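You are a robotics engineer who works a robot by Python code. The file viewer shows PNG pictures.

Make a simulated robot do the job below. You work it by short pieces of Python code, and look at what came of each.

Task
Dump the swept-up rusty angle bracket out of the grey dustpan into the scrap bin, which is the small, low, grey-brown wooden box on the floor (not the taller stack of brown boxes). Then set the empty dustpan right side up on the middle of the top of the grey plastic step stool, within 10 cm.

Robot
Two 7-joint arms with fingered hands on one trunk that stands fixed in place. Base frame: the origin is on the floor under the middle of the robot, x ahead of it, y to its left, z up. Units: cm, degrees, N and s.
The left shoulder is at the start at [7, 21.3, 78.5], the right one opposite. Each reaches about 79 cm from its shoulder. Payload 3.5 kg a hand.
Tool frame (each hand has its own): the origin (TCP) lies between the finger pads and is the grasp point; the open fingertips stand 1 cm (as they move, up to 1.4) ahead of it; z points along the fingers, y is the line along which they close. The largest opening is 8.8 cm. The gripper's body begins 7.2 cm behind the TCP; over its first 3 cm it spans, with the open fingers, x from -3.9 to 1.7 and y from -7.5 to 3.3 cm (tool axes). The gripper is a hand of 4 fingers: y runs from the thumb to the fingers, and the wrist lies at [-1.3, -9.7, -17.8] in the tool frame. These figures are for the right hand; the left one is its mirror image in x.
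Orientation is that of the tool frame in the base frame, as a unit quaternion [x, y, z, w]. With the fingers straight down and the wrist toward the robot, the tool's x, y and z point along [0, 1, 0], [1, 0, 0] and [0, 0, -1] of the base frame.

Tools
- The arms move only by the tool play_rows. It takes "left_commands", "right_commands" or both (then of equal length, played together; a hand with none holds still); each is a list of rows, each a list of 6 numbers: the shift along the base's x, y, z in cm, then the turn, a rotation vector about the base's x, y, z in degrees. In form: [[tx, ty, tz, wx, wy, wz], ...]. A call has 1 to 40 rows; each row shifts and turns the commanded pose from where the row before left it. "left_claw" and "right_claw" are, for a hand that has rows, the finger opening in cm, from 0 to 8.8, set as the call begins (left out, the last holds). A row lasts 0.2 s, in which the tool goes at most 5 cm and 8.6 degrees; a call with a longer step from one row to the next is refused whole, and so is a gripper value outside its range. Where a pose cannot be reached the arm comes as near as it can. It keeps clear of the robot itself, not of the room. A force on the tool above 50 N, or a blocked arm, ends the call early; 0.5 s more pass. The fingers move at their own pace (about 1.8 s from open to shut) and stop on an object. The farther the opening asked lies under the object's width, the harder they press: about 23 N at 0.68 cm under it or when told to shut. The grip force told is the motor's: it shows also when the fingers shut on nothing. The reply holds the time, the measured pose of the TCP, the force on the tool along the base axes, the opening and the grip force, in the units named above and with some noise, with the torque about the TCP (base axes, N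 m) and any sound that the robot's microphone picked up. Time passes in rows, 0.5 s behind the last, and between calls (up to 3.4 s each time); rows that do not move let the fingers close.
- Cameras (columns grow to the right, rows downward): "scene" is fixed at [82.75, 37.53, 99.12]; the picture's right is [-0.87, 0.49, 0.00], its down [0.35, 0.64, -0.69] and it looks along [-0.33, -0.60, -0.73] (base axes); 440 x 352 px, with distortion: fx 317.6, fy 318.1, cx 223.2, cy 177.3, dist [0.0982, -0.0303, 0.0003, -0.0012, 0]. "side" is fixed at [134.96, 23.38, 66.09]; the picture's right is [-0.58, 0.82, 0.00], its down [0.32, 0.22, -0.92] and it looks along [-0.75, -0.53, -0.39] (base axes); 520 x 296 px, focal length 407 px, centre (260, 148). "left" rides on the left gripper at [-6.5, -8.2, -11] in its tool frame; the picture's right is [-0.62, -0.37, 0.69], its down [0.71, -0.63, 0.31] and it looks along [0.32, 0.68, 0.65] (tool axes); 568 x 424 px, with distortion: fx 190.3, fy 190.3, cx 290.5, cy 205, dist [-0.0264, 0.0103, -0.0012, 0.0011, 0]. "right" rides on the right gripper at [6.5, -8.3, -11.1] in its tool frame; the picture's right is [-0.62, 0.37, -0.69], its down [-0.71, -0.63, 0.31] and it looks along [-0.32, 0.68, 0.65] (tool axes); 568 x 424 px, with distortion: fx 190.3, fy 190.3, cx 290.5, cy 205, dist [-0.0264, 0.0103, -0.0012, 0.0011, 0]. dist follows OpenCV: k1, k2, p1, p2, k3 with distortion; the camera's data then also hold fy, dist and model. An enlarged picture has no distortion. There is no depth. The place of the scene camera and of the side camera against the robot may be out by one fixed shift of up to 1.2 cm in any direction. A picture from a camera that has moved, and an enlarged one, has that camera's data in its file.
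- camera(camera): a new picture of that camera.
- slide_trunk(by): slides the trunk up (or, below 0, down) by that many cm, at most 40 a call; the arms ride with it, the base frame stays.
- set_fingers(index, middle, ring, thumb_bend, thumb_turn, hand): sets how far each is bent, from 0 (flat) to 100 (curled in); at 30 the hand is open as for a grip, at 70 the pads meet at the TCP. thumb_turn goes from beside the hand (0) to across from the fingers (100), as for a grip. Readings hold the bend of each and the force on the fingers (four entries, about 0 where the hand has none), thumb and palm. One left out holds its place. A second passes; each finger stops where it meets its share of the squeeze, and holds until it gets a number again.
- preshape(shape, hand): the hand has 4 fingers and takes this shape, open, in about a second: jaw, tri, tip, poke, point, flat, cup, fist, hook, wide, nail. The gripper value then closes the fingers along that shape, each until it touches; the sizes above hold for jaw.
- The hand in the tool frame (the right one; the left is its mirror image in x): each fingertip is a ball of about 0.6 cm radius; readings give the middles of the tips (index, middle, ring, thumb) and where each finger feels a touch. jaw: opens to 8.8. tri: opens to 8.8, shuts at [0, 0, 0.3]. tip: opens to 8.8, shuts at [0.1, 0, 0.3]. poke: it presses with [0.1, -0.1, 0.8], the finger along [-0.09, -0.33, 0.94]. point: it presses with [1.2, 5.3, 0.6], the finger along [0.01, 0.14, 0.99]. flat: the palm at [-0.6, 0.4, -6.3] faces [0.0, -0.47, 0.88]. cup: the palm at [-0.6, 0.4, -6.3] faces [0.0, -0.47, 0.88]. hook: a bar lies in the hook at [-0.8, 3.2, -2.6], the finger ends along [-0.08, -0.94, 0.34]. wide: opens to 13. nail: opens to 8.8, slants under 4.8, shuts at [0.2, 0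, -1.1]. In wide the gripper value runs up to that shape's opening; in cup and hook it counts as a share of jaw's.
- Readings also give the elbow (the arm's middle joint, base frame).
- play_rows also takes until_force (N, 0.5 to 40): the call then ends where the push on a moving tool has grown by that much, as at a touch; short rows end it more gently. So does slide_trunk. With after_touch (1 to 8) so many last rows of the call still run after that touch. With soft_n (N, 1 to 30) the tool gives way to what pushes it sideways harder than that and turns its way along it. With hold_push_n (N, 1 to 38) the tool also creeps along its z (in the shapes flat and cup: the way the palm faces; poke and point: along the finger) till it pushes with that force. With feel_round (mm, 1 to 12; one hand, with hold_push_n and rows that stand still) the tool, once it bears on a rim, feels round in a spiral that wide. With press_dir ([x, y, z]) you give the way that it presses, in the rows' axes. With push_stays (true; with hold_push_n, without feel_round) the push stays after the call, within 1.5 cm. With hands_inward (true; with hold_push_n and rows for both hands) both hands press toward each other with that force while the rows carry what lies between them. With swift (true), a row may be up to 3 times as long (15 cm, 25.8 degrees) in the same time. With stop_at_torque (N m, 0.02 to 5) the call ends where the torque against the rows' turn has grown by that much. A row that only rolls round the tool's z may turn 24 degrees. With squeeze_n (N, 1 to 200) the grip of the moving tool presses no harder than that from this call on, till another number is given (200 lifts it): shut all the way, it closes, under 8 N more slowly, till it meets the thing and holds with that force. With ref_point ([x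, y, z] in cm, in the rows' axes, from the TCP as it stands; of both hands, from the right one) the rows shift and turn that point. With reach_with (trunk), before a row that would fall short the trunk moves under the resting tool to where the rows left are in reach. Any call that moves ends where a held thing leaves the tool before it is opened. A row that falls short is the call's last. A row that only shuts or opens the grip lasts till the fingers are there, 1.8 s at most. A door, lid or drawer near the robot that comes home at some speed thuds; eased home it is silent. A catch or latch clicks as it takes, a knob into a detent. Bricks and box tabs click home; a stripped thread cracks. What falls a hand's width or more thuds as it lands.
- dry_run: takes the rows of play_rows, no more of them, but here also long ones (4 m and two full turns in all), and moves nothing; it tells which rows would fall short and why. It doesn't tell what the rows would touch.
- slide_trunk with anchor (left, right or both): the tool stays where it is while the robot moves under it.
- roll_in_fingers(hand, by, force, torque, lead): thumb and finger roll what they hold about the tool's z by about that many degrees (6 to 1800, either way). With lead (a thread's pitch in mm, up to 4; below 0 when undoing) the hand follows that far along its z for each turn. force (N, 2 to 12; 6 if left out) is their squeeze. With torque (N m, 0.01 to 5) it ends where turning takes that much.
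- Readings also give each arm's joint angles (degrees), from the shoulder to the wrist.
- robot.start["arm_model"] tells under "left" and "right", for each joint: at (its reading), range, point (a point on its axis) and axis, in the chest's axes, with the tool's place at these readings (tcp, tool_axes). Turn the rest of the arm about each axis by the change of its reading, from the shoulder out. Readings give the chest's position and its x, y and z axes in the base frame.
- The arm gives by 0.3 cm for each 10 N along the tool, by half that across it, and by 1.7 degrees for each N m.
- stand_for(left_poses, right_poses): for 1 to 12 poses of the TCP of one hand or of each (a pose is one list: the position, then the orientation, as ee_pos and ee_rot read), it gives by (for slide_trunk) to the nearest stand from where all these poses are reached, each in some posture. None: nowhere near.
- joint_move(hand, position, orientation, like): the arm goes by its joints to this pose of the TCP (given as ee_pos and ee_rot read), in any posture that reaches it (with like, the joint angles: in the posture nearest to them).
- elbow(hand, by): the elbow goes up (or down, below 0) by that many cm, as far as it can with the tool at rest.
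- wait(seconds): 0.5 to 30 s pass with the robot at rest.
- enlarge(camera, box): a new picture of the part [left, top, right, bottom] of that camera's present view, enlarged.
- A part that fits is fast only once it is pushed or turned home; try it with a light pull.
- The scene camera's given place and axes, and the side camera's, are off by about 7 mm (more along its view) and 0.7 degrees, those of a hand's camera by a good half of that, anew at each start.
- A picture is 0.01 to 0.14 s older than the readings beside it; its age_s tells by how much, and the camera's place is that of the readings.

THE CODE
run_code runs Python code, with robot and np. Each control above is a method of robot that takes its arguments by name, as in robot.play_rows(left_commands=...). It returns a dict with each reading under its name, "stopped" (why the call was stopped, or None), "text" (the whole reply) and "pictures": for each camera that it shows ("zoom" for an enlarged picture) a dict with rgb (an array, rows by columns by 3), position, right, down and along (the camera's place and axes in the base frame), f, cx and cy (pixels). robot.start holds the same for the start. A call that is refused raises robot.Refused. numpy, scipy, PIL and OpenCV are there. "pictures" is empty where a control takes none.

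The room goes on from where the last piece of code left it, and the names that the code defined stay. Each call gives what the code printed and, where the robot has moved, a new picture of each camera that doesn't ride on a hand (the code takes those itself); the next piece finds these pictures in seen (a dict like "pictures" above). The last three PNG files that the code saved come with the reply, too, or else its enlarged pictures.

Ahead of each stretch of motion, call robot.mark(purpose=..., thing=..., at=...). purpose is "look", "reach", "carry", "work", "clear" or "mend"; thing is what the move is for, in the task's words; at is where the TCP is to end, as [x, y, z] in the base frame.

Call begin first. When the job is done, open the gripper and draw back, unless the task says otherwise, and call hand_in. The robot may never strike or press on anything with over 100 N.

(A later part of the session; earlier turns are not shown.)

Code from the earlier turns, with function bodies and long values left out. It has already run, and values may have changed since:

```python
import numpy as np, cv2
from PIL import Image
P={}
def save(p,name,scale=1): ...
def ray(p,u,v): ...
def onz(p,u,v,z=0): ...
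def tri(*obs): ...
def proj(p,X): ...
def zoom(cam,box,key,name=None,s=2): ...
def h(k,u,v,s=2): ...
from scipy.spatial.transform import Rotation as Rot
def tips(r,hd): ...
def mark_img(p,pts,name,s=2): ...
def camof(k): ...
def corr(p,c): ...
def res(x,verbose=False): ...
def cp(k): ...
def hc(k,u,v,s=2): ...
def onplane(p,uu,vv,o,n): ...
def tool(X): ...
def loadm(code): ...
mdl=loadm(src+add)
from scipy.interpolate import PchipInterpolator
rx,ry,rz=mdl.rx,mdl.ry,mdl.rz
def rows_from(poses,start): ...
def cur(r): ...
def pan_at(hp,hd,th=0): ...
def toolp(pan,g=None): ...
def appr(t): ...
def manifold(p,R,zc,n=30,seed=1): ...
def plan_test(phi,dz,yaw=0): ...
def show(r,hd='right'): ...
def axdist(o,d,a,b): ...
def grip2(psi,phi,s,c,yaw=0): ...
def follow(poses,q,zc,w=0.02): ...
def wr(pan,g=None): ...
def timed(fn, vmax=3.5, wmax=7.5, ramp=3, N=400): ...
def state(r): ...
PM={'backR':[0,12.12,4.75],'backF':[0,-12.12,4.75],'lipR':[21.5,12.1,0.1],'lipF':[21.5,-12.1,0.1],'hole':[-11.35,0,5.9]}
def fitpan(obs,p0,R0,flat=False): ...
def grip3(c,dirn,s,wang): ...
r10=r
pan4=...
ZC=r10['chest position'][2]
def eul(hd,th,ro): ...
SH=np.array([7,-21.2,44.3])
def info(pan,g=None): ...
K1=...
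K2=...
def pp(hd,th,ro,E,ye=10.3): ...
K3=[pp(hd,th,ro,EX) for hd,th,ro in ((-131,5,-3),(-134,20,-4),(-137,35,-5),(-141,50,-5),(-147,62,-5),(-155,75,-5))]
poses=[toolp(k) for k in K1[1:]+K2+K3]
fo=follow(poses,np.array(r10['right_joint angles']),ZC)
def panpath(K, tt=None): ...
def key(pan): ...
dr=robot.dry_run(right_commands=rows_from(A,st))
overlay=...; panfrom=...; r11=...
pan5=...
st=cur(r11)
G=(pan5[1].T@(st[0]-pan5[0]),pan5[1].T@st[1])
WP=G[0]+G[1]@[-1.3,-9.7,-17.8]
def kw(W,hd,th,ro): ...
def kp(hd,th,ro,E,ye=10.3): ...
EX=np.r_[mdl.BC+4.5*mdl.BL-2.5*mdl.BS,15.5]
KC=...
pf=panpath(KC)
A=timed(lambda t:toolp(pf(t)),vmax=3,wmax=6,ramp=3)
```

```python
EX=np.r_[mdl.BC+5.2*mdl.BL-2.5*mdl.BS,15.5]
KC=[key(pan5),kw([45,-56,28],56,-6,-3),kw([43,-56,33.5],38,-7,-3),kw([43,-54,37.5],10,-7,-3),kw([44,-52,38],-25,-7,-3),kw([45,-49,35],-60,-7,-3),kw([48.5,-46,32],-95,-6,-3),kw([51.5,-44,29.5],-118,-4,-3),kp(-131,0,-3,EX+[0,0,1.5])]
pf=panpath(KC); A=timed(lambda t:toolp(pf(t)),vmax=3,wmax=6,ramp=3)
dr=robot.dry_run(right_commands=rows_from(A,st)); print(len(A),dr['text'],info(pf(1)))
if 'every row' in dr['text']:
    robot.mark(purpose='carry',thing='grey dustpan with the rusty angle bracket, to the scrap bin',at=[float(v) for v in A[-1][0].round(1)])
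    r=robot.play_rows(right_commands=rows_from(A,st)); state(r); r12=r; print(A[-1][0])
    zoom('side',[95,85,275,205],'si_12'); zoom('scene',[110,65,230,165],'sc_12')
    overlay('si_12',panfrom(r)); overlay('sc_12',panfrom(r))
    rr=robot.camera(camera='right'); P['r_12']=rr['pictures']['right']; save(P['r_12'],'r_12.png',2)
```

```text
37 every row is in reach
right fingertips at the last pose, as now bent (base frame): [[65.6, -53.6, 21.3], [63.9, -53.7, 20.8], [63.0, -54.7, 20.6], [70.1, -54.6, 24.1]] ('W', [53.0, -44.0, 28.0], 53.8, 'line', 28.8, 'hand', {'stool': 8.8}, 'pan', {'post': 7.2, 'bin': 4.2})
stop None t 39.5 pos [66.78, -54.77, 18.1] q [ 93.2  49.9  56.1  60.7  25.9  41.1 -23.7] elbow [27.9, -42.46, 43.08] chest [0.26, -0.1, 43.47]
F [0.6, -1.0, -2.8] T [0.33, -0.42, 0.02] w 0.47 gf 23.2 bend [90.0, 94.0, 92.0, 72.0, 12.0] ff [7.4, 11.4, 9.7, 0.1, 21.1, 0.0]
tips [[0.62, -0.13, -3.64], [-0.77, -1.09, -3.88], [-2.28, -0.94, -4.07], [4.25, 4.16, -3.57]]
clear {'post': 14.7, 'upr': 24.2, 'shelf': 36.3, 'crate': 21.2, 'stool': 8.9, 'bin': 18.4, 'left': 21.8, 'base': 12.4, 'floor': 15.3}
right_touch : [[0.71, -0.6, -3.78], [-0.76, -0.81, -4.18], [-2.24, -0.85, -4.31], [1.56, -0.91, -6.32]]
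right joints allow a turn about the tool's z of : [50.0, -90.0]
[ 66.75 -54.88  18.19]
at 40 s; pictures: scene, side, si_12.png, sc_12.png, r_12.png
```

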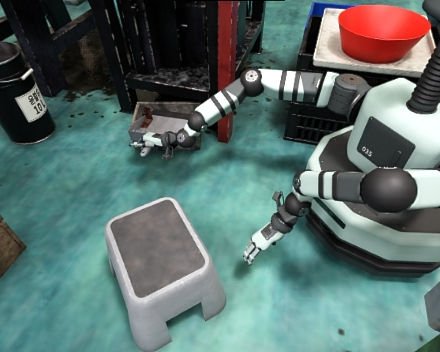

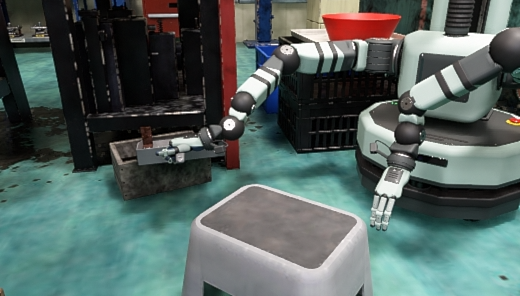

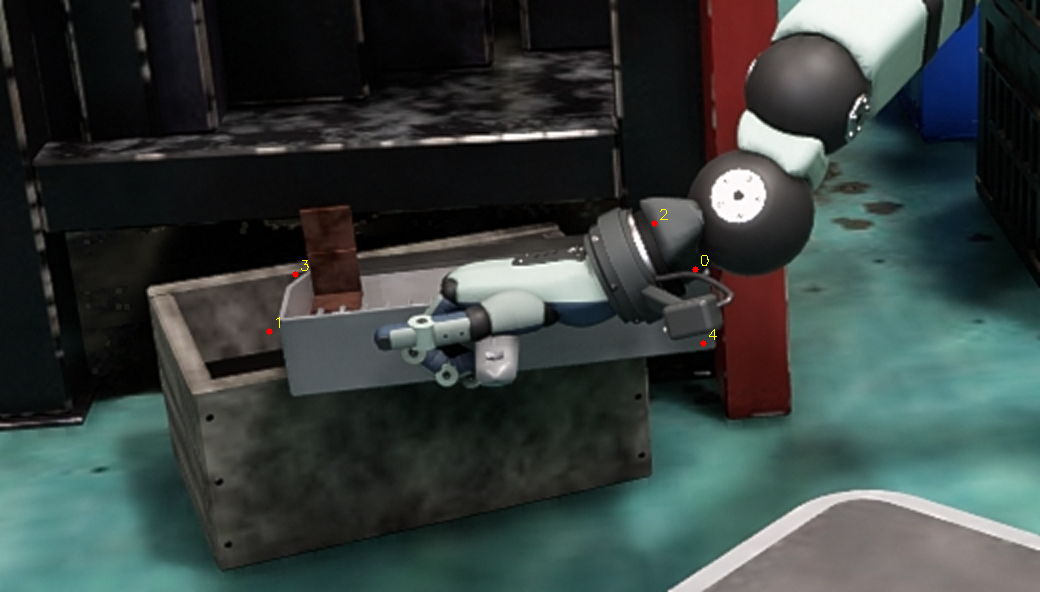

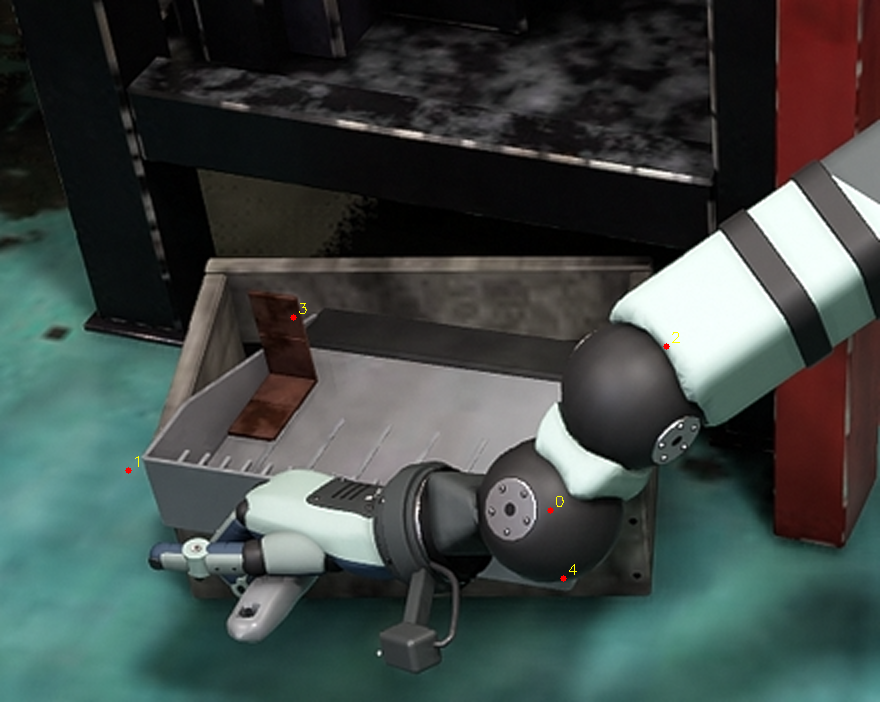

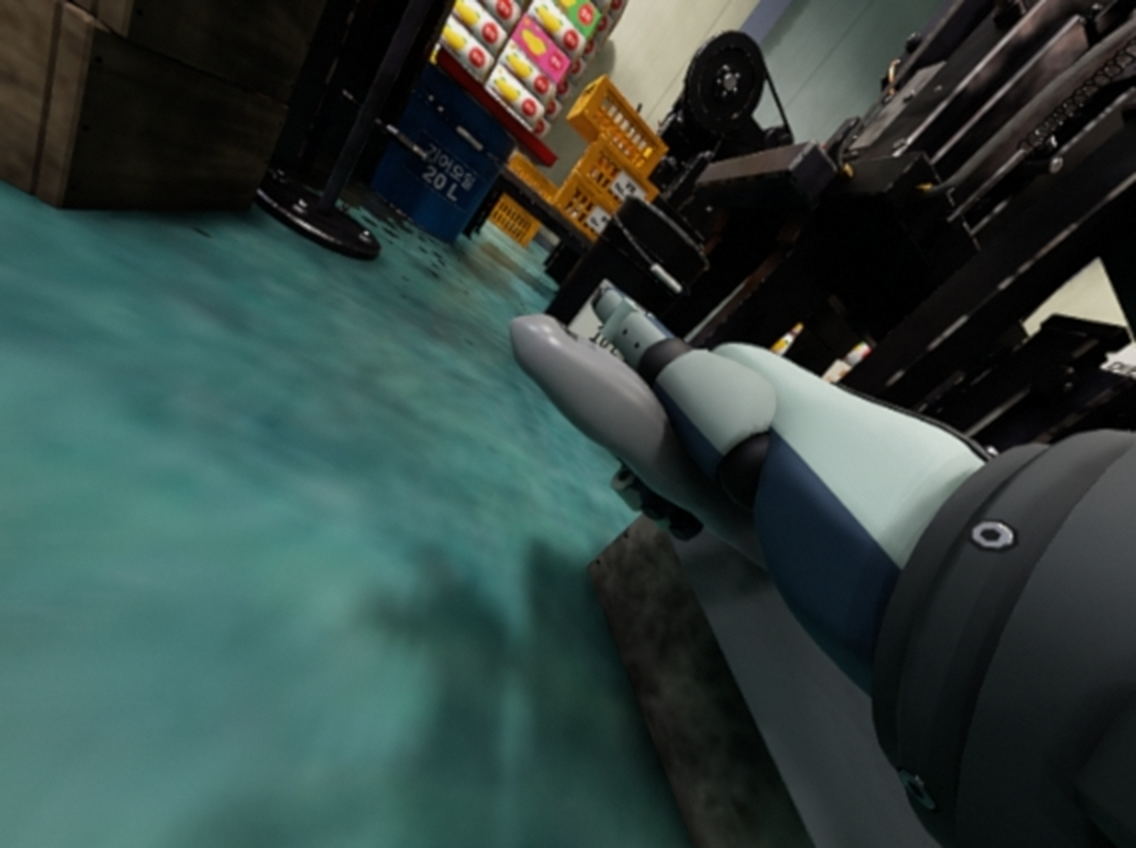

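```python
PM['botR']=[0,12.12,0]
pan6=fitpan([('backR','si_12',280,319),('botR','si_12',294,395),('backR','sc_12',143,458),('botR','sc_12',165,525),('lipR','sc_12',322,309),('botF','sc_12',571,589),('hole','sc_12',249,611)],*panfrom(r12))
st=cur(r12); G=(pan6[1].T@(st[0]-pan6[0]),pan6[1].T@st[1]); WP=G[0]+G[1]@[-1.3,-9.7,-17.8]; print('wrist in pan',WP)
E6=pan6[0]+pan6[1]@[21.5,10.3,0]; print('exit',E6,(E6[:2]-mdl.BC)@mdl.BL,(E6[:2]-mdl.BC)@mdl.BS)
ZC=r12['chest position'][2]; mdl.CH[:]=r12['chest position']
EX=np.r_[mdl.BC+4.5*mdl.BL-2.8*mdl.BS,15.3]
KP=[key(pan6),kp(-133,15,-2,EX+[0,0,0.5]),kp(-134,30,-2,EX),kp(-136,45,-2,EX),kp(-140,58,-2,EX),kp(-147,70,-2,EX),kp(-155,80,-2,EX)]
poses=[toolp((k[0],eul(*k[1:]))) for k in KP[1:]]
fo=follow(poses,np.array(r12['right_joint angles']),ZC)
for k,o in zip(KP[1:],fo): print(k[2],*info((k[0],eul(*k[1:]))),o[0].round(0),round(o[1],1),o[2]['post'])
print(robot.dry_run(right_commands=rows_from(poses,st))['text'])
```

```text
pan [ 59.37 -57.29  17.54] yaw,pitch,roll [-134.4     0.29   -2.34] res [0.06 0.01 0.01 0.03 0.03 0.07 0.05]
wrist in pan [ -5.64 -14.42  10.13]
exit [ 51.68 -79.85  17.01] 3.221334364401708 -2.411815009217735
15 W [51.0, -46.0, 33.0] 52.0 line 26.3 hand {} pan {'post': 7.1, 'bin': 3.0} [ 99.  59.  59.  68.  21.  36. -22.] 0.0 11.6
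30 W [48.0, -50.0, 38.0] 50.6 line 22.6 hand {} pan {'post': 7.3, 'bin': 2.5} [105.  69.  64.  73.  20.  31. -19.] 0.0 8.9
45 W [44.0, -55.0, 42.0] 50.1 line 18.0 hand {} pan {'post': 7.8, 'bin': 2.6} [109.  78.  68.  75.  19.  24. -14.] 0.0 6.2
58 W [41.0, -58.0, 44.0] 50.4 line 13.8 hand {} pan {'bin': 2.6} [112.  83.  71.  74.  18.  20.  -8.] 0.0 3.6
70 W [39.0, -60.0, 45.0] 50.4 line 10.8 hand {'post': 6.9} pan {'bin': 2.6} [112.  87.  72.  74.  15.  22.   0.] 0.0 1.6
80 W [37.0, -61.0, 44.0] 49.6 line 9.3 hand {'post': 5.3} pan {'bin': 2.6} [112.  91.  72.  77.   9.  29.   8.] 0.0 1.2
every row is in reach
right fingertips at the last pose, as now bent (base frame): [[50.2, -72.0, 44.3], [50.0, -70.8, 43.0], [49.8, -70.7, 41.6], [49.7, -76.6, 47.2]]
at 40 s; pictures: scene, side
```

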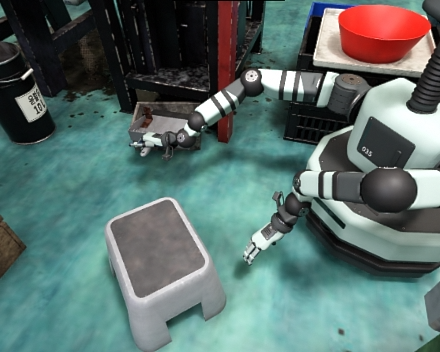

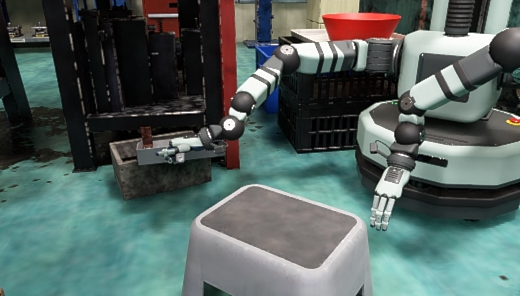

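```python
def ex(a,b,z): return np.r_[mdl.BC+a*mdl.BL+b*mdl.BS,z]
KP=[key(pan6),kp(-136,15,-3,ex(4,-2.4,15.8)),kp(-140,30,-3,ex(4.3,-2.2,15.2)),kp(-146,45,-3,ex(4.3,-1.8,15.2)),kp(-155,62,-3,ex(4.3,-1.4,15.2))]
pf=panpath(KP); A=timed(lambda t:toolp(pf(t)),vmax=2.2,wmax=4,ramp=2)
fo=follow(A,np.array(r12['right_joint angles']),ZC)
print(len(A),[o[2]['post'] for o in fo]); 
for t_ in (0.25,0.5,0.75,1): print(*info(pf(t_)))
dr=robot.dry_run(right_commands=rows_from(A,st)); print(dr['text'])
if 'every row' in dr['text'] and min(o[2]['post'] for o in fo)>6:
    robot.mark(purpose='work',thing='dump the rusty angle bracket into the scrap bin',at=[float(v) for v in A[-1][0].round(1)])
    r=robot.play_rows(right_commands=rows_from(A,st)); state(r); r13=r; print(A[-1][0])
    zoom('side',[85,55,275,205],'si_13'); zoom('scene',[110,55,230,165],'sc_13')
    overlay('si_13',panfrom(r)); overlay('sc_13',panfrom(r))
    rr=robot.camera(camera='right'); P['r_13']=rr['pictures']['right']; save(P['r_13'],'r_13.png',2)
```

```text
19 [14.8, 14.3, 13.6, 13.0, 12.4, 11.8, 11.4, 10.9, 10.3, 9.7, 9.2, 8.7, 8.2, 7.5, 6.8, 6.1, 5.5, 5.2, 5.0]
W [52.0, -47.0, 34.0] 53.0 line 26.3 hand {} pan {'post': 7.4, 'bin': 2.9}
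W [50.0, -51.0, 39.0] 53.0 line 23.0 hand {} pan {'post': 8.8, 'bin': 2.4}
W [48.0, -55.0, 43.0] 53.0 line 19.4 hand {} pan {'bin': 2.4}
W [44.0, -58.0, 45.0] 52.6 line 15.8 hand {} pan {'bin': 2.5}
every row is in reach
right fingertips at the last pose, as now bent (base frame): [[57.3, -69.5, 42.5], [56.7, -68.4, 41.2], [56.1, -68.6, 40.0], [57.8, -73.7, 46.0]]
at 40 s; pictures: scene, side
```

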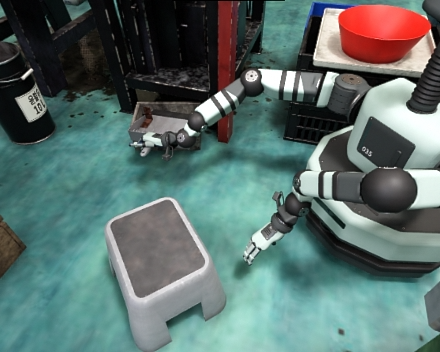

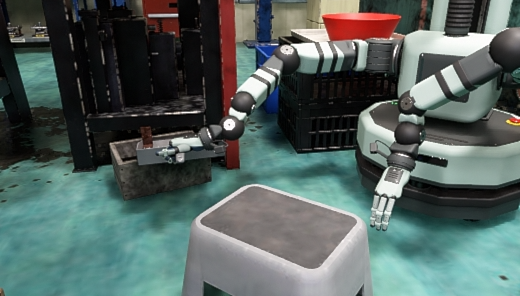

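```python
KP=[key(pan6),kp(-136,15,-3,ex(4,-2.4,15.8)),kp(-141,30,-3,ex(4.5,-2.1,15.2)),kp(-149,45,-3,ex(4.7,-1.6,15.2)),kp(-161,62,-3,ex(4.8,-1.1,15.2))]
pf=panpath(KP); A=timed(lambda t:toolp(pf(t)),vmax=2.2,wmax=4,ramp=2)
fo=follow(A,np.array(r12['right_joint angles']),ZC)
print(len(A),[o[2]['post'] for o in fo]); 
dr=robot.dry_run(right_commands=rows_from(A,st)); print(dr['text'])
if 'every row' in dr['text'] and min(o[2]['post'] for o in fo)>5.5:
    robot.mark(purpose='work',thing='dump the rusty angle bracket into the scrap bin',at=[float(v) for v in A[-1][0].round(1)])
    r=robot.play_rows(right_commands=rows_from(A,st)); state(r); r13=r; print(A[-1][0])
    zoom('side',[85,55,275,205],'si_13'); zoom('scene',[110,55,230,165],'sc_13')
    overlay('si_13',panfrom(r)); overlay('sc_13',panfrom(r))
    rr=robot.camera(camera='right'); P['r_13']=rr['pictures']['right']; save(P['r_13'],'r_13.png',2)
```

```text
20 [14.8, 14.2, 13.5, 12.9, 12.4, 12.0, 11.7, 11.4, 10.9, 10.4, 10.0, 9.6, 9.3, 9.0, 8.6, 8.2, 7.7, 7.2, 6.8, 6.7]
every row is in reach
right fingertips at the last pose, as now bent (base frame): [[58.8, -70.6, 42.5], [58.3, -69.5, 41.3], [57.7, -69.6, 40.0], [58.9, -74.8, 46.1]]
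stop None t 44.1 pos [62.01, -71.56, 41.05] q [104.4  70.   73.5  56.8  19.1  34.3   4.8] elbow [19.41, -47.69, 46.84] chest [0.17, -0.13, 44.49]
F [-0.5, 1.0, -2.3] T [0.01, -0.2, 0.0] w 0.29 gf 22.6 bend [90.0, 96.0, 94.0, 72.0, 12.0] ff [7.8, 10.6, 5.1, 0.0, 15.6, 2.7]
tips [[0.52, -0.12, -3.71], [-0.92, -1.29, -4.21], [-2.19, -1.01, -4.5], [4.15, 4.12, -3.46]]
clear {'post': 6.6, 'upr': 16.3, 'shelf': 29.3, 'crate': 14.6, 'stool': 34.8, 'bin': 25.9, 'left': 24.9, 'base': 14.1, 'floor': 38.6}
right_touch : [[0.72, -0.64, -3.92], [-0.83, -0.96, -4.45], [-2.23, -0.96, -4.87], [1.46, -0.99, -6.39]]
right joints allow a turn about the tool's z of : [40.0, -70.0]
heard : thud
[ 62.04 -71.31  40.83]
at 44 s; pictures: scene, side, si_13.png, sc_13.png, r_13.png
```

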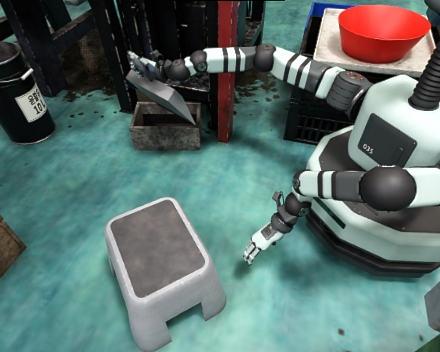

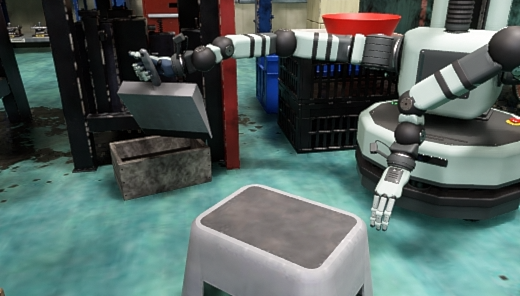

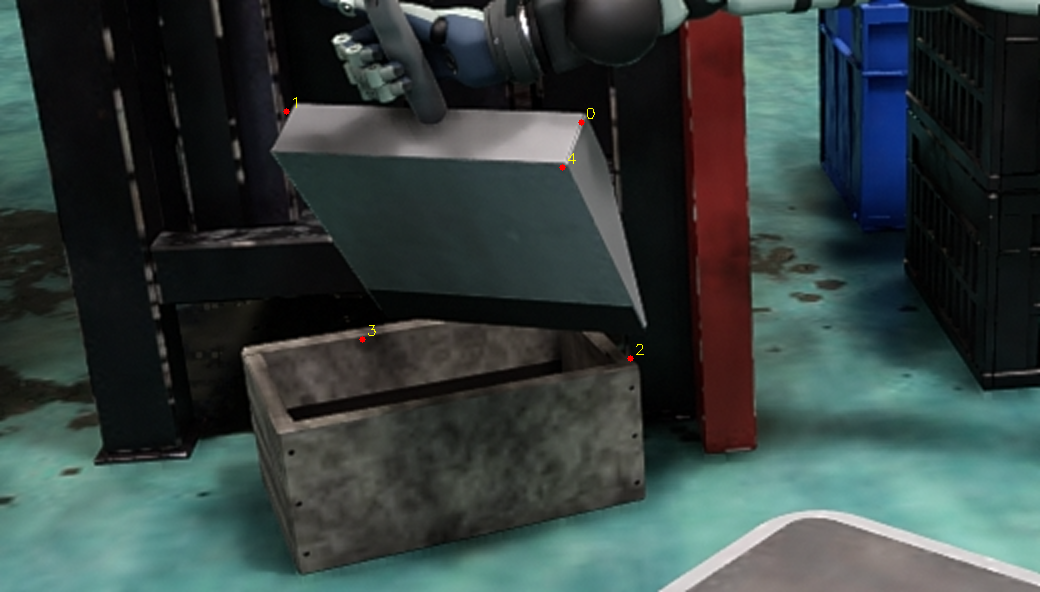

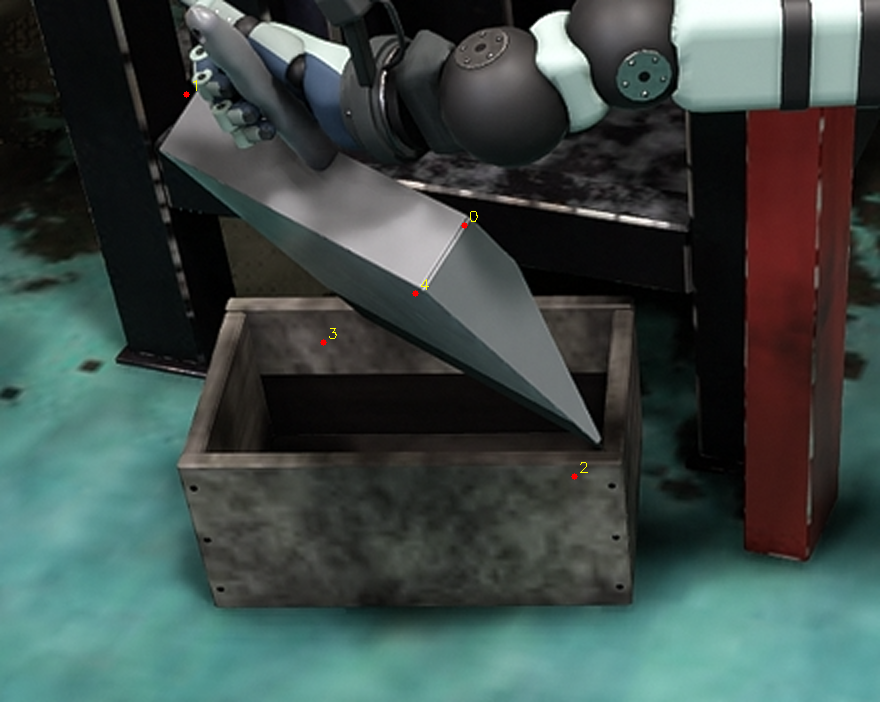

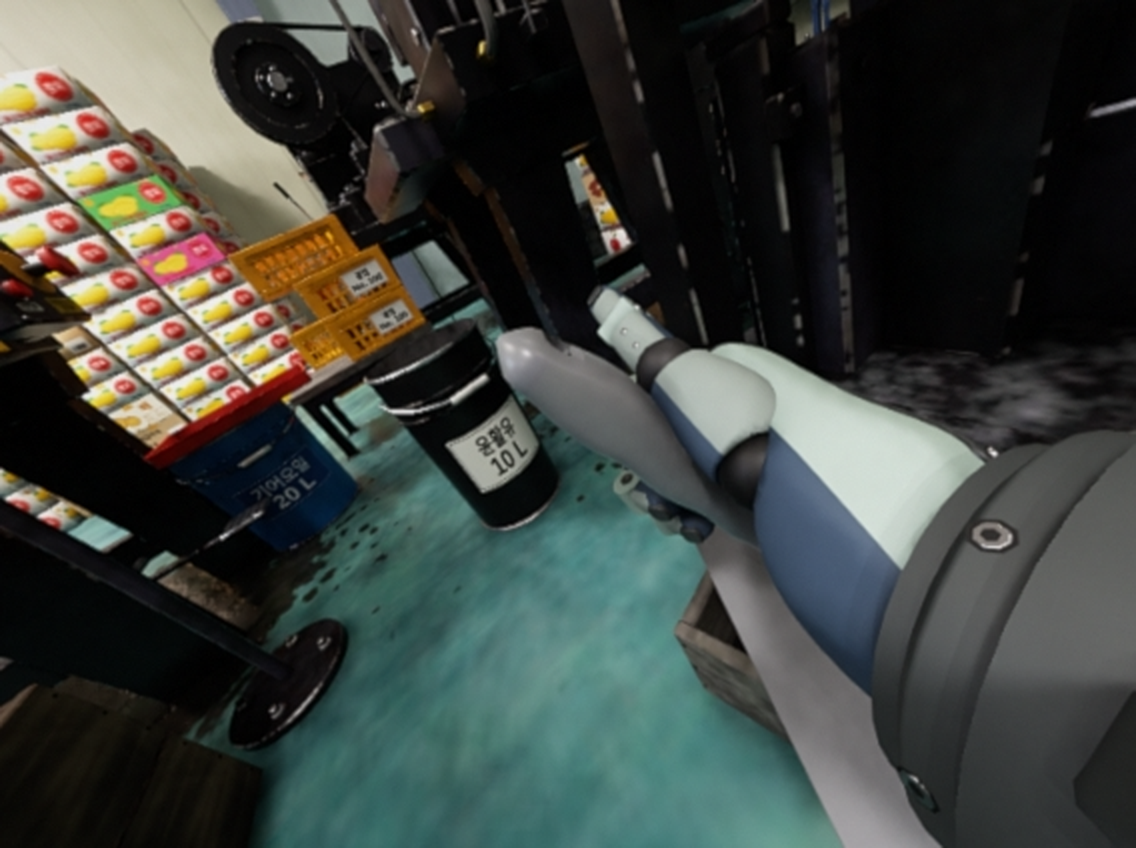

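```python
def bright(k,gam=0.5,s=2):
    im=(255*(P[k]['rgb']/255.)**gam).astype(np.uint8); Image.fromarray(im).resize((im.shape[1]*s,im.shape[0]*s),Image.LANCZOS).save(k+'.png')
zoom('scene',[130,95,205,150],'sc_14'); bright('sc_14'); zoom('side',[100,115,230,190],'si_14'); bright('si_14')
pan7=fitpan([('backR','si_13',296,102),('botR','si_13',272,151),('backF','si_13',587,114),('botF','si_13',565,163),('lipF','si_13',647,328),('botR','sc_13',160,148),('backF','sc_13',469,217),('botF','sc_13',423,289),('lipF','sc_13',600,444)],*panfrom(r13))
E7=pan7[0]+pan7[1]@[21.5,10.3,0]; print('exit',E7,(E7[:2]-mdl.BC)@mdl.BL,(E7[:2]-mdl.BC)@mdl.BS)
for nm,rr_ in (('r11',r11),('r12',r12),('r13',r13)): print(nm,rr_['right_wrist_force'],rr_['right_ft_torque'])
rr=robot.camera(camera='left'); P['l_14']=rr['pictures']['left']; save(P['l_14'],'l_14.png',2)
```

```text
pan [ 57.37 -69.23  34.76] yaw,pitch,roll [-162.58   55.29   -2.59] res [0.03 0.17 0.14 0.1  0.31 0.17 0.07 0.06 0.38]
exit [ 49.13 -82.6   16.82] 2.2803892381127544 1.2175852955189403
r11 [0.1, 0.7, -3.8] [-0.47, 0.2, -0.04]
r12 [0.6, -1.0, -2.8] [0.33, -0.42, 0.02]
r13 [-0.5, 1.0, -2.3] [0.01, -0.2, 0.0]
at 44 s; pictures: sc_14.png, si_14.png, l_14.png
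```

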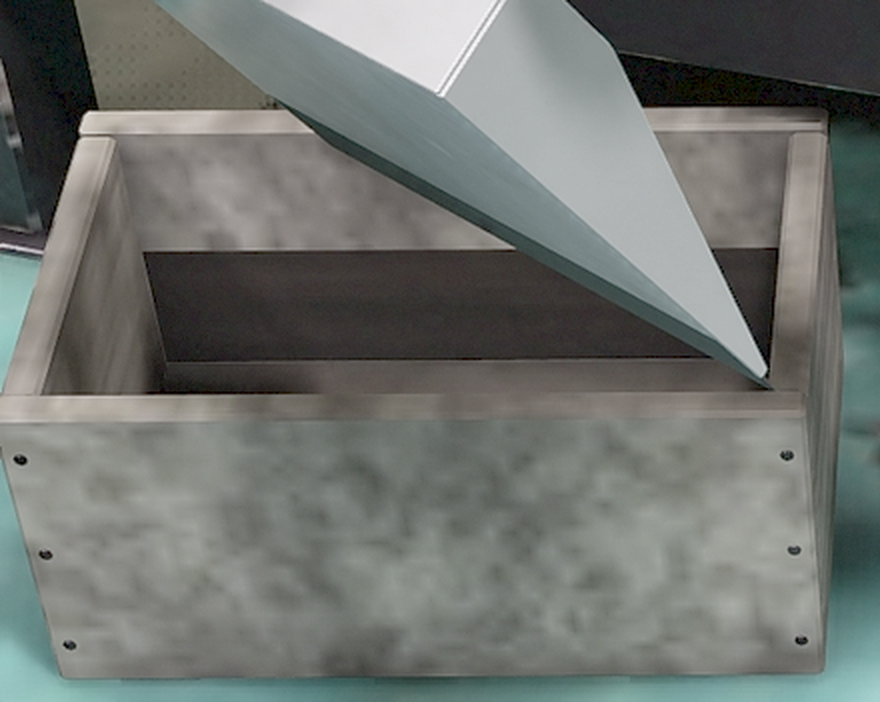

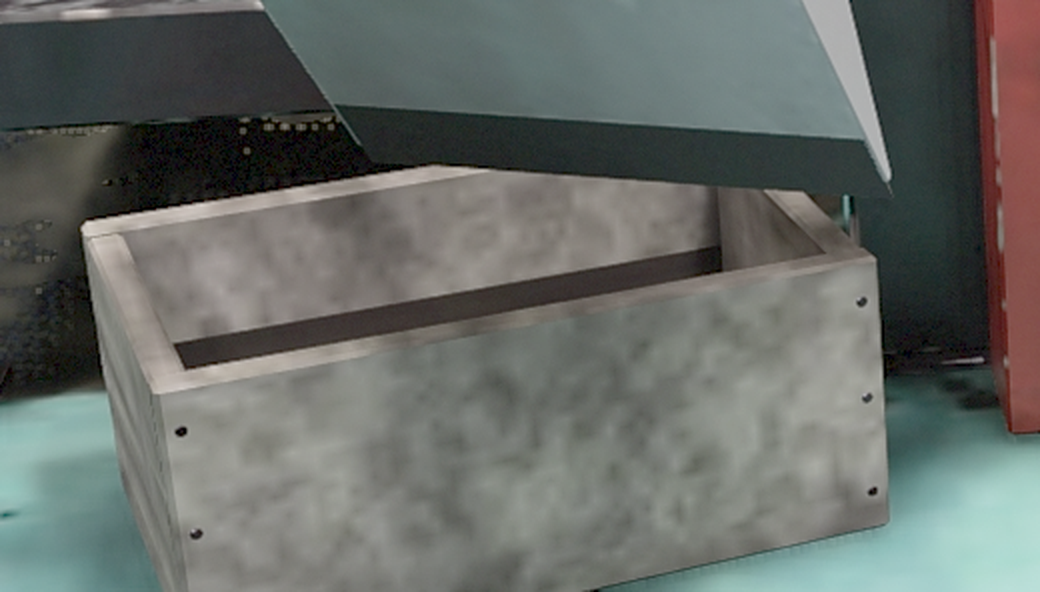

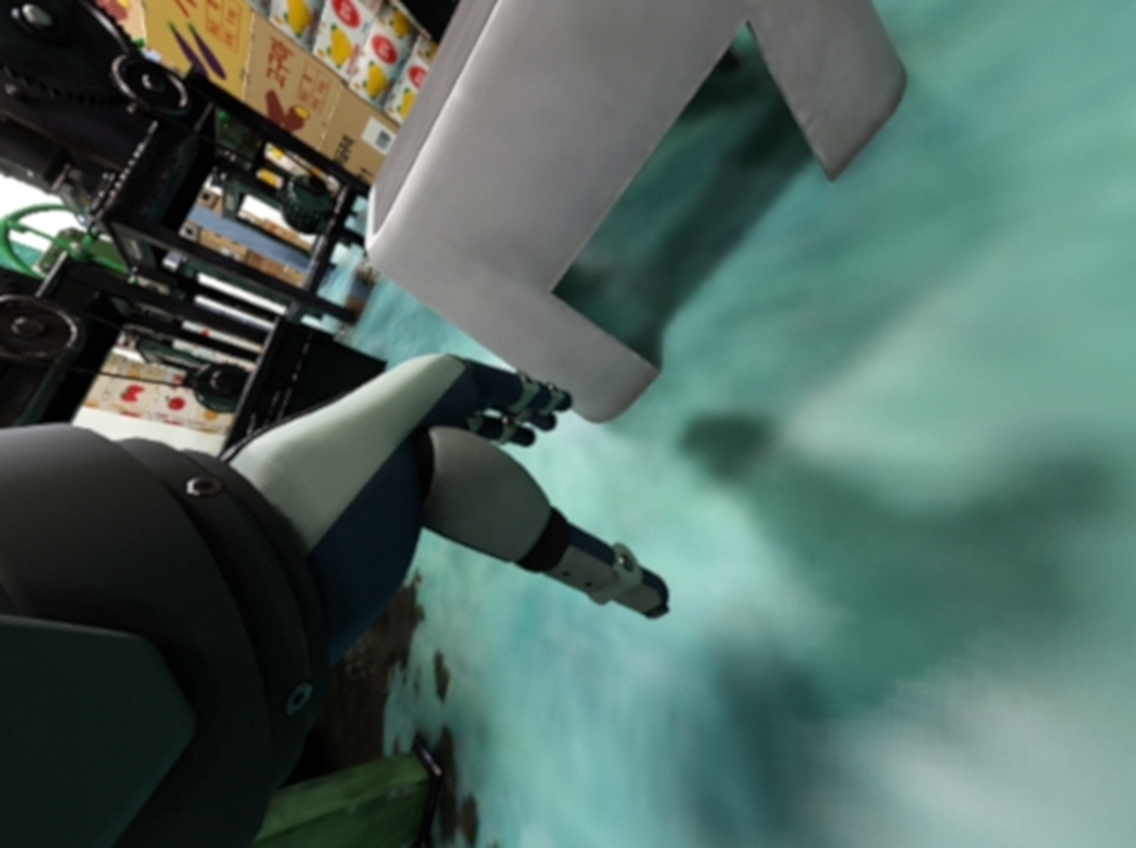

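```python
st=cur(r13); G=(pan7[1].T@(st[0]-pan7[0]),pan7[1].T@st[1]); WP=G[0]+G[1]@[-1.3,-9.7,-17.8]; print('wrist in pan',WP)
ZC=r13['chest position'][2]; mdl.CH[:]=r13['chest position']
W0=pan7[0]+pan7[1]@WP; print(W0)
def camat(pan):
    p,R=toolp(pan); c=dict(P['r_13']); p0,R0=cur(r13); M=R@R0.T
    c['position']=p+M@(c['position']-p0)
    for a in ('right','down','along'): c[a]=M@c[a]
    return c
def vis(pan):
    c=camat(pan); o=c['position']; out=[]
    for b in (-6,-3,0,3):
        row=''
        for a in (-6,-3,0,3,6,9):
            X=ex(a,b,3.5); uv=proj(c,X)[0]
            t_=(12.7-o[2])/(X[2]-o[2]); Y=o+(X-o)*t_
            ok=abs((Y[:2]-mdl.BC)@mdl.BS)<8.2 and abs((Y[:2]-mdl.BC)@mdl.BL)<13.5
            op=pan[1].T@(o-pan[0]); Xp=pan[1].T@(X-pan[0]); Z=op+(Xp-op)*(0-op[2])/(Xp[2]-op[2])
            free=Xp[2]<0 and (Z[0]<-0.3 or abs(Z[1])>12.5)
            row+='#' if ok and free and 0<uv[0]<430 and 0<uv[1]<422 else ('w' if not ok else ('p' if not free else 'f'))
        out.append(row)
    return out
for k in (kw([48.5,-56,47],-155,40,-3),kw([50,-54,48],-146,25,-3),kw([50,-55,48],-140,18,-3),kw([50,-55,47],-132,10,-3),kw([50,-55,47],-132,10,-12),kw([49,-55,48],-125,10,-10)):
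    pan=(k[0],eul(*k[1:])); print(k[1:],vis(pan),*info(pan))
```

```text
wrist in pan [ -4.48 -14.04  10.37]
[ 47.12 -58.24  44.7 ]
(-155, 40, -3) ['wwwwww', 'pppp##', 'pppppp', 'pppppp'] W [48.0, -56.0, 47.0] 54.2 line 19.4 hand {} pan {'post': 8.3, 'bin': 8.6}
(-146, 25, -3) ['wwwwww', 'wwwwww', 'p#####', 'ppp###'] W [50.0, -54.0, 48.0] 54.2 line 21.3 hand {} pan {'post': 5.5}
(-140, 18, -3) ['wwwwww', 'wwwwww', 'f#####', '######'] W [50.0, -55.0, 48.0] 54.8 line 20.7 hand {} pan {'post': 6.6}
(-132, 10, -3) ['wwwwww', 'wwwwww', 'ff####', 'ff####'] W [50.0, -55.0, 47.0] 54.8 line 20.7 hand {} pan {'upr': 7.9}
(-132, 10, -12) ['wwwwww', 'wwwwww', '######', '######'] W [50.0, -55.0, 47.0] 54.8 line 20.7 hand {} pan {'post': 8.0, 'upr': 7.3}
(-125, 10, -10) ['wwwwww', 'wwwwww', 'f#####', 'f#####'] W [49.0, -55.0, 48.0] 54.0 line 20.2 hand {} pan {'upr': 7.9}
at 44 s; pictures: none, as the robot has not moved
```

```python
KB=[key(pan7),kw([48.3,-57,48],-152,40,-6),kw([49,-56,50.5],-139,25,-10),kw([48.5,-56,51],-126,14,-12)]
pf=panpath(KB); A=timed(lambda t:toolp(pf(t)),vmax=3,wmax=6,ramp=2)
for t_ in (0.2,0.4,0.6,0.8,1): print(vis(pf(t_)),*info(pf(t_)))
fo=follow(A,np.array(r13['right_joint angles']),ZC); print(len(A),[o[2]['post'] for o in fo])
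BP=np.array([67.2,-13.6,22.25])
KS=[KB[-1],kw([49,-51,47],-95,5,-7),kw([51,-44,44],-62,0,-2),kw([56,-35,41],-28,0,0),(BP+[-0.8,-0.8,6],-4,0,0),(BP+[0,0,3],0,0,0),(BP,0,0,0)]
dr=robot.dry_run(right_commands=rows_from(A+[toolp((k[0],eul(*k[1:]))) for k in KS[1:]],st)); print(dr['text'])
if 'every row' in dr['text'] and min(o[2]['post'] for o in fo)>5.5:
    robot.mark(purpose='carry',thing='empty dustpan, to the step stool',at=[float(v) for v in toolp((BP,np.eye(3)))[0].round(1)])
    r=robot.play_rows(right_commands=rows_from(A,st)); state(r); r15=r
    rr=robot.camera(camera='right'); P['r_15']=rr['pictures']['right']; bright('r_15',0.7)
    uv=proj(P['r_15'],[ex(a,b,z) for a in (-15,15) for b in (-10,10) for z in (0,13)]); print(uv.round(0))
    zoom('scene',[110,20,230,160],'sc_15')
```

```text
['wwwwww', 'pppppp', 'pppppp', 'pppppp'] W [48.0, -57.0, 47.0] 54.7 line 18.2 hand {} pan {'bin': 6.8}
['wwwwww', 'ppppp#', 'pppppp', 'pppppp'] W [48.0, -57.0, 49.0] 54.8 line 18.9 hand {} pan {'post': 7.1}
['wwwwww', 'p#####', 'pppp##', 'pppppp'] W [49.0, -56.0, 50.0] 54.8 line 19.5 hand {} pan {'post': 5.7}
['wwwwww', '######', '######', '######'] W [49.0, -56.0, 51.0] 54.9 line 19.6 hand {} pan {'post': 7.0}
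['wwwwww', 'wwwwww', '######', '######'] W [48.0, -56.0, 51.0] 54.6 line 19.4 hand {} pan {'upr': 7.5}
12 [6.8, 7.2, 7.7, 8.2, 8.6, 9.1, 9.5, 9.8, 10.0, 10.0, 9.9, 9.8]
every row is in reach
right fingertips at the last pose, as now bent (base frame): [[60.3, -11.8, 26.0], [61.4, -13.2, 25.4], [62.7, -13.3, 25.3], [57.9, -7.7, 29.0]]
stop None t 47.0 pos [64.28, -59.88, 38.84] q [114.1  62.4  73.1  50.5  44.2   6.  -40.6] elbow [21.92, -46.19, 50.83] chest [0.16, -0.27, 45.02]
F [-0.2, -0.2, -2.2] T [0.29, -0.3, 0.02] w 0.27 gf 23.7 bend [91.0, 96.0, 94.0, 72.0, 12.0] ff [7.5, 11.9, 6.2, 0.0, 17.1, 1.7]
tips [[0.46, -0.18, -3.7], [-0.71, -1.21, -4.13], [-2.19, -1.17, -4.44], [4.15, 4.12, -3.46]]
clear {'post': 9.4, 'upr': 18.9, 'shelf': 38.3, 'crate': 16.9, 'stool': 29.1, 'bin': 28.2, 'left': 24.2, 'base': 15.5, 'floor': 37.3}
right_touch : [[0.56, -0.59, -3.88], [-0.83, -1.03, -4.37], [-2.16, -0.87, -4.75], [1.5, -0.93, -6.35]]
right joints allow a turn about the tool's z of : [30.0, -50.0]
[[324. 537.]
 [379. 581.]
 [425. 494.]
 [502. 516.]
 [293. 311.]
 [312. 287.]
 [356. 310.]
 [382. 289.]]
at 47 s; pictures: scene, side, r_15.png, sc_15.png
```

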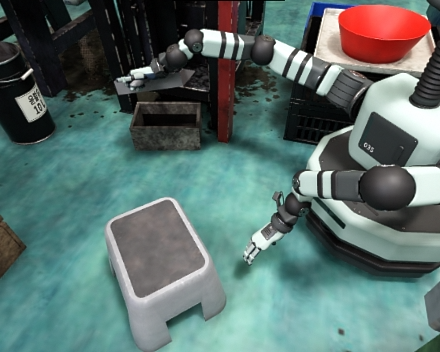

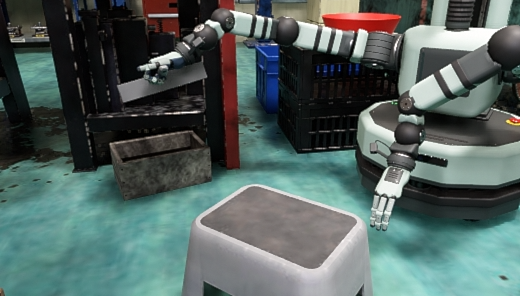

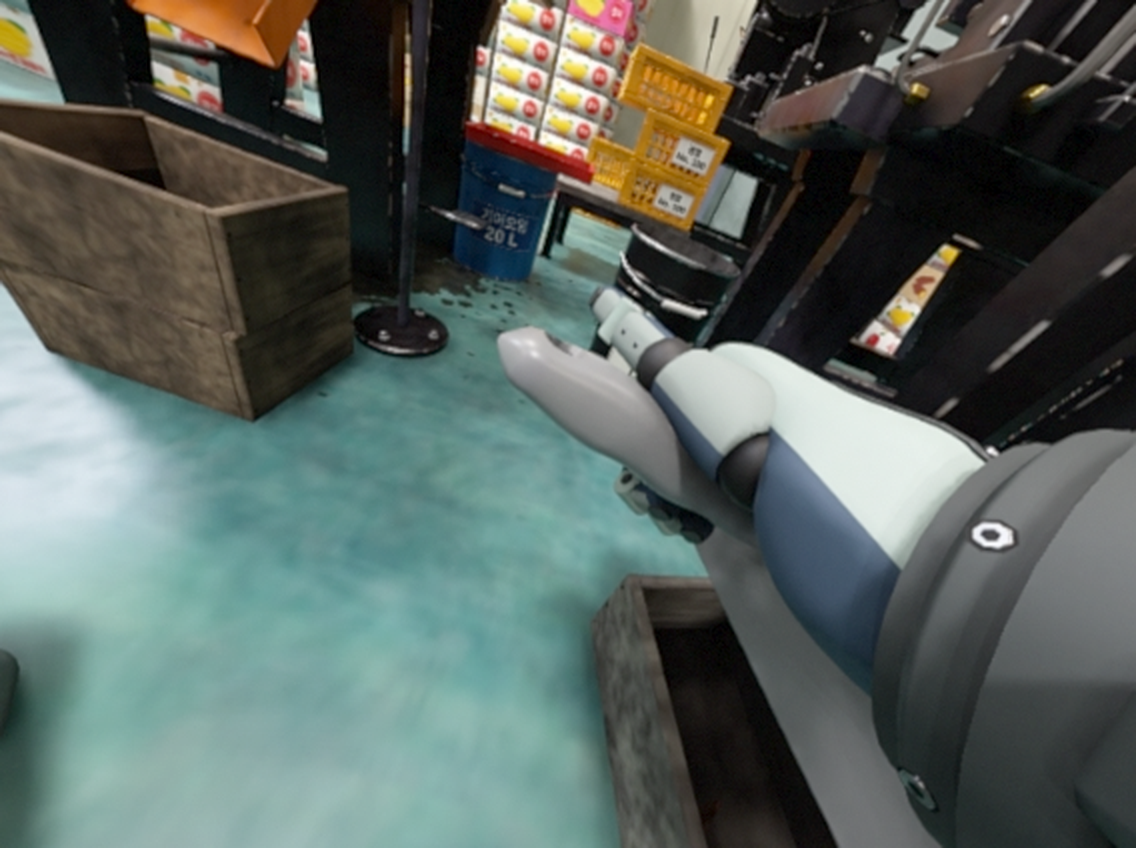

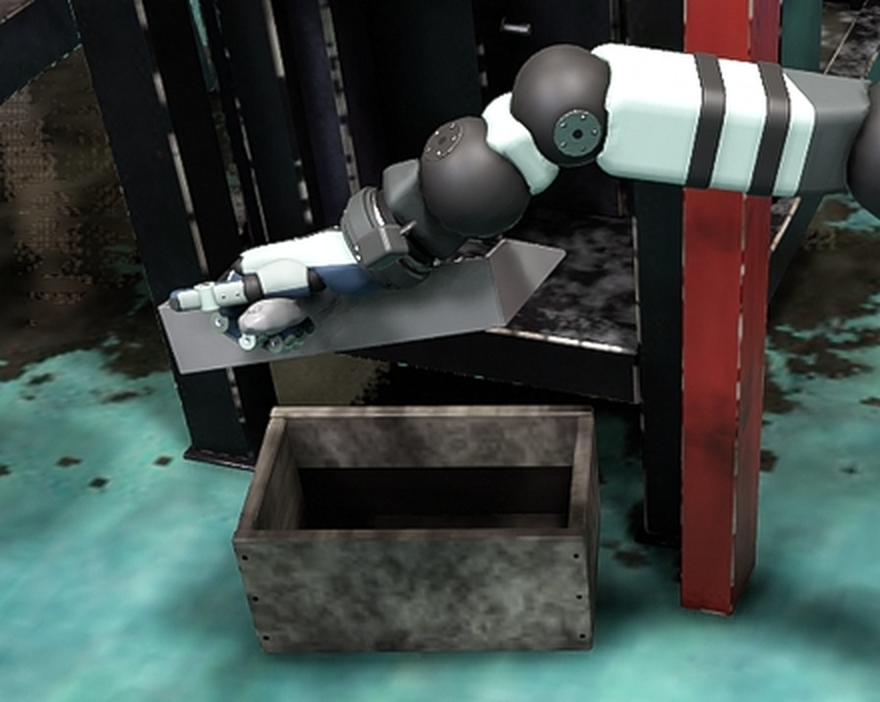

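```python
zoom('right',[300,330,420,424],'r_16'); bright('r_16',0.45)
zoom('right',[335,385,385,424],'r_17'); bright('r_17',0.45)
for z in (1.5,4.5): X=onz(P['r_15'],354,404,z); print(X,(X[:2]-mdl.BC)@mdl.BL,(X[:2]-mdl.BC)@mdl.BS)
```

```text
[ 44.53 -78.58   1.5 ] -3.676662433811345 -0.1450516482692351
[ 45.35 -76.9    4.5 ] -3.748297426554813 -2.016268560414436
at 47 s; pictures: r_16.png, r_17.png
```

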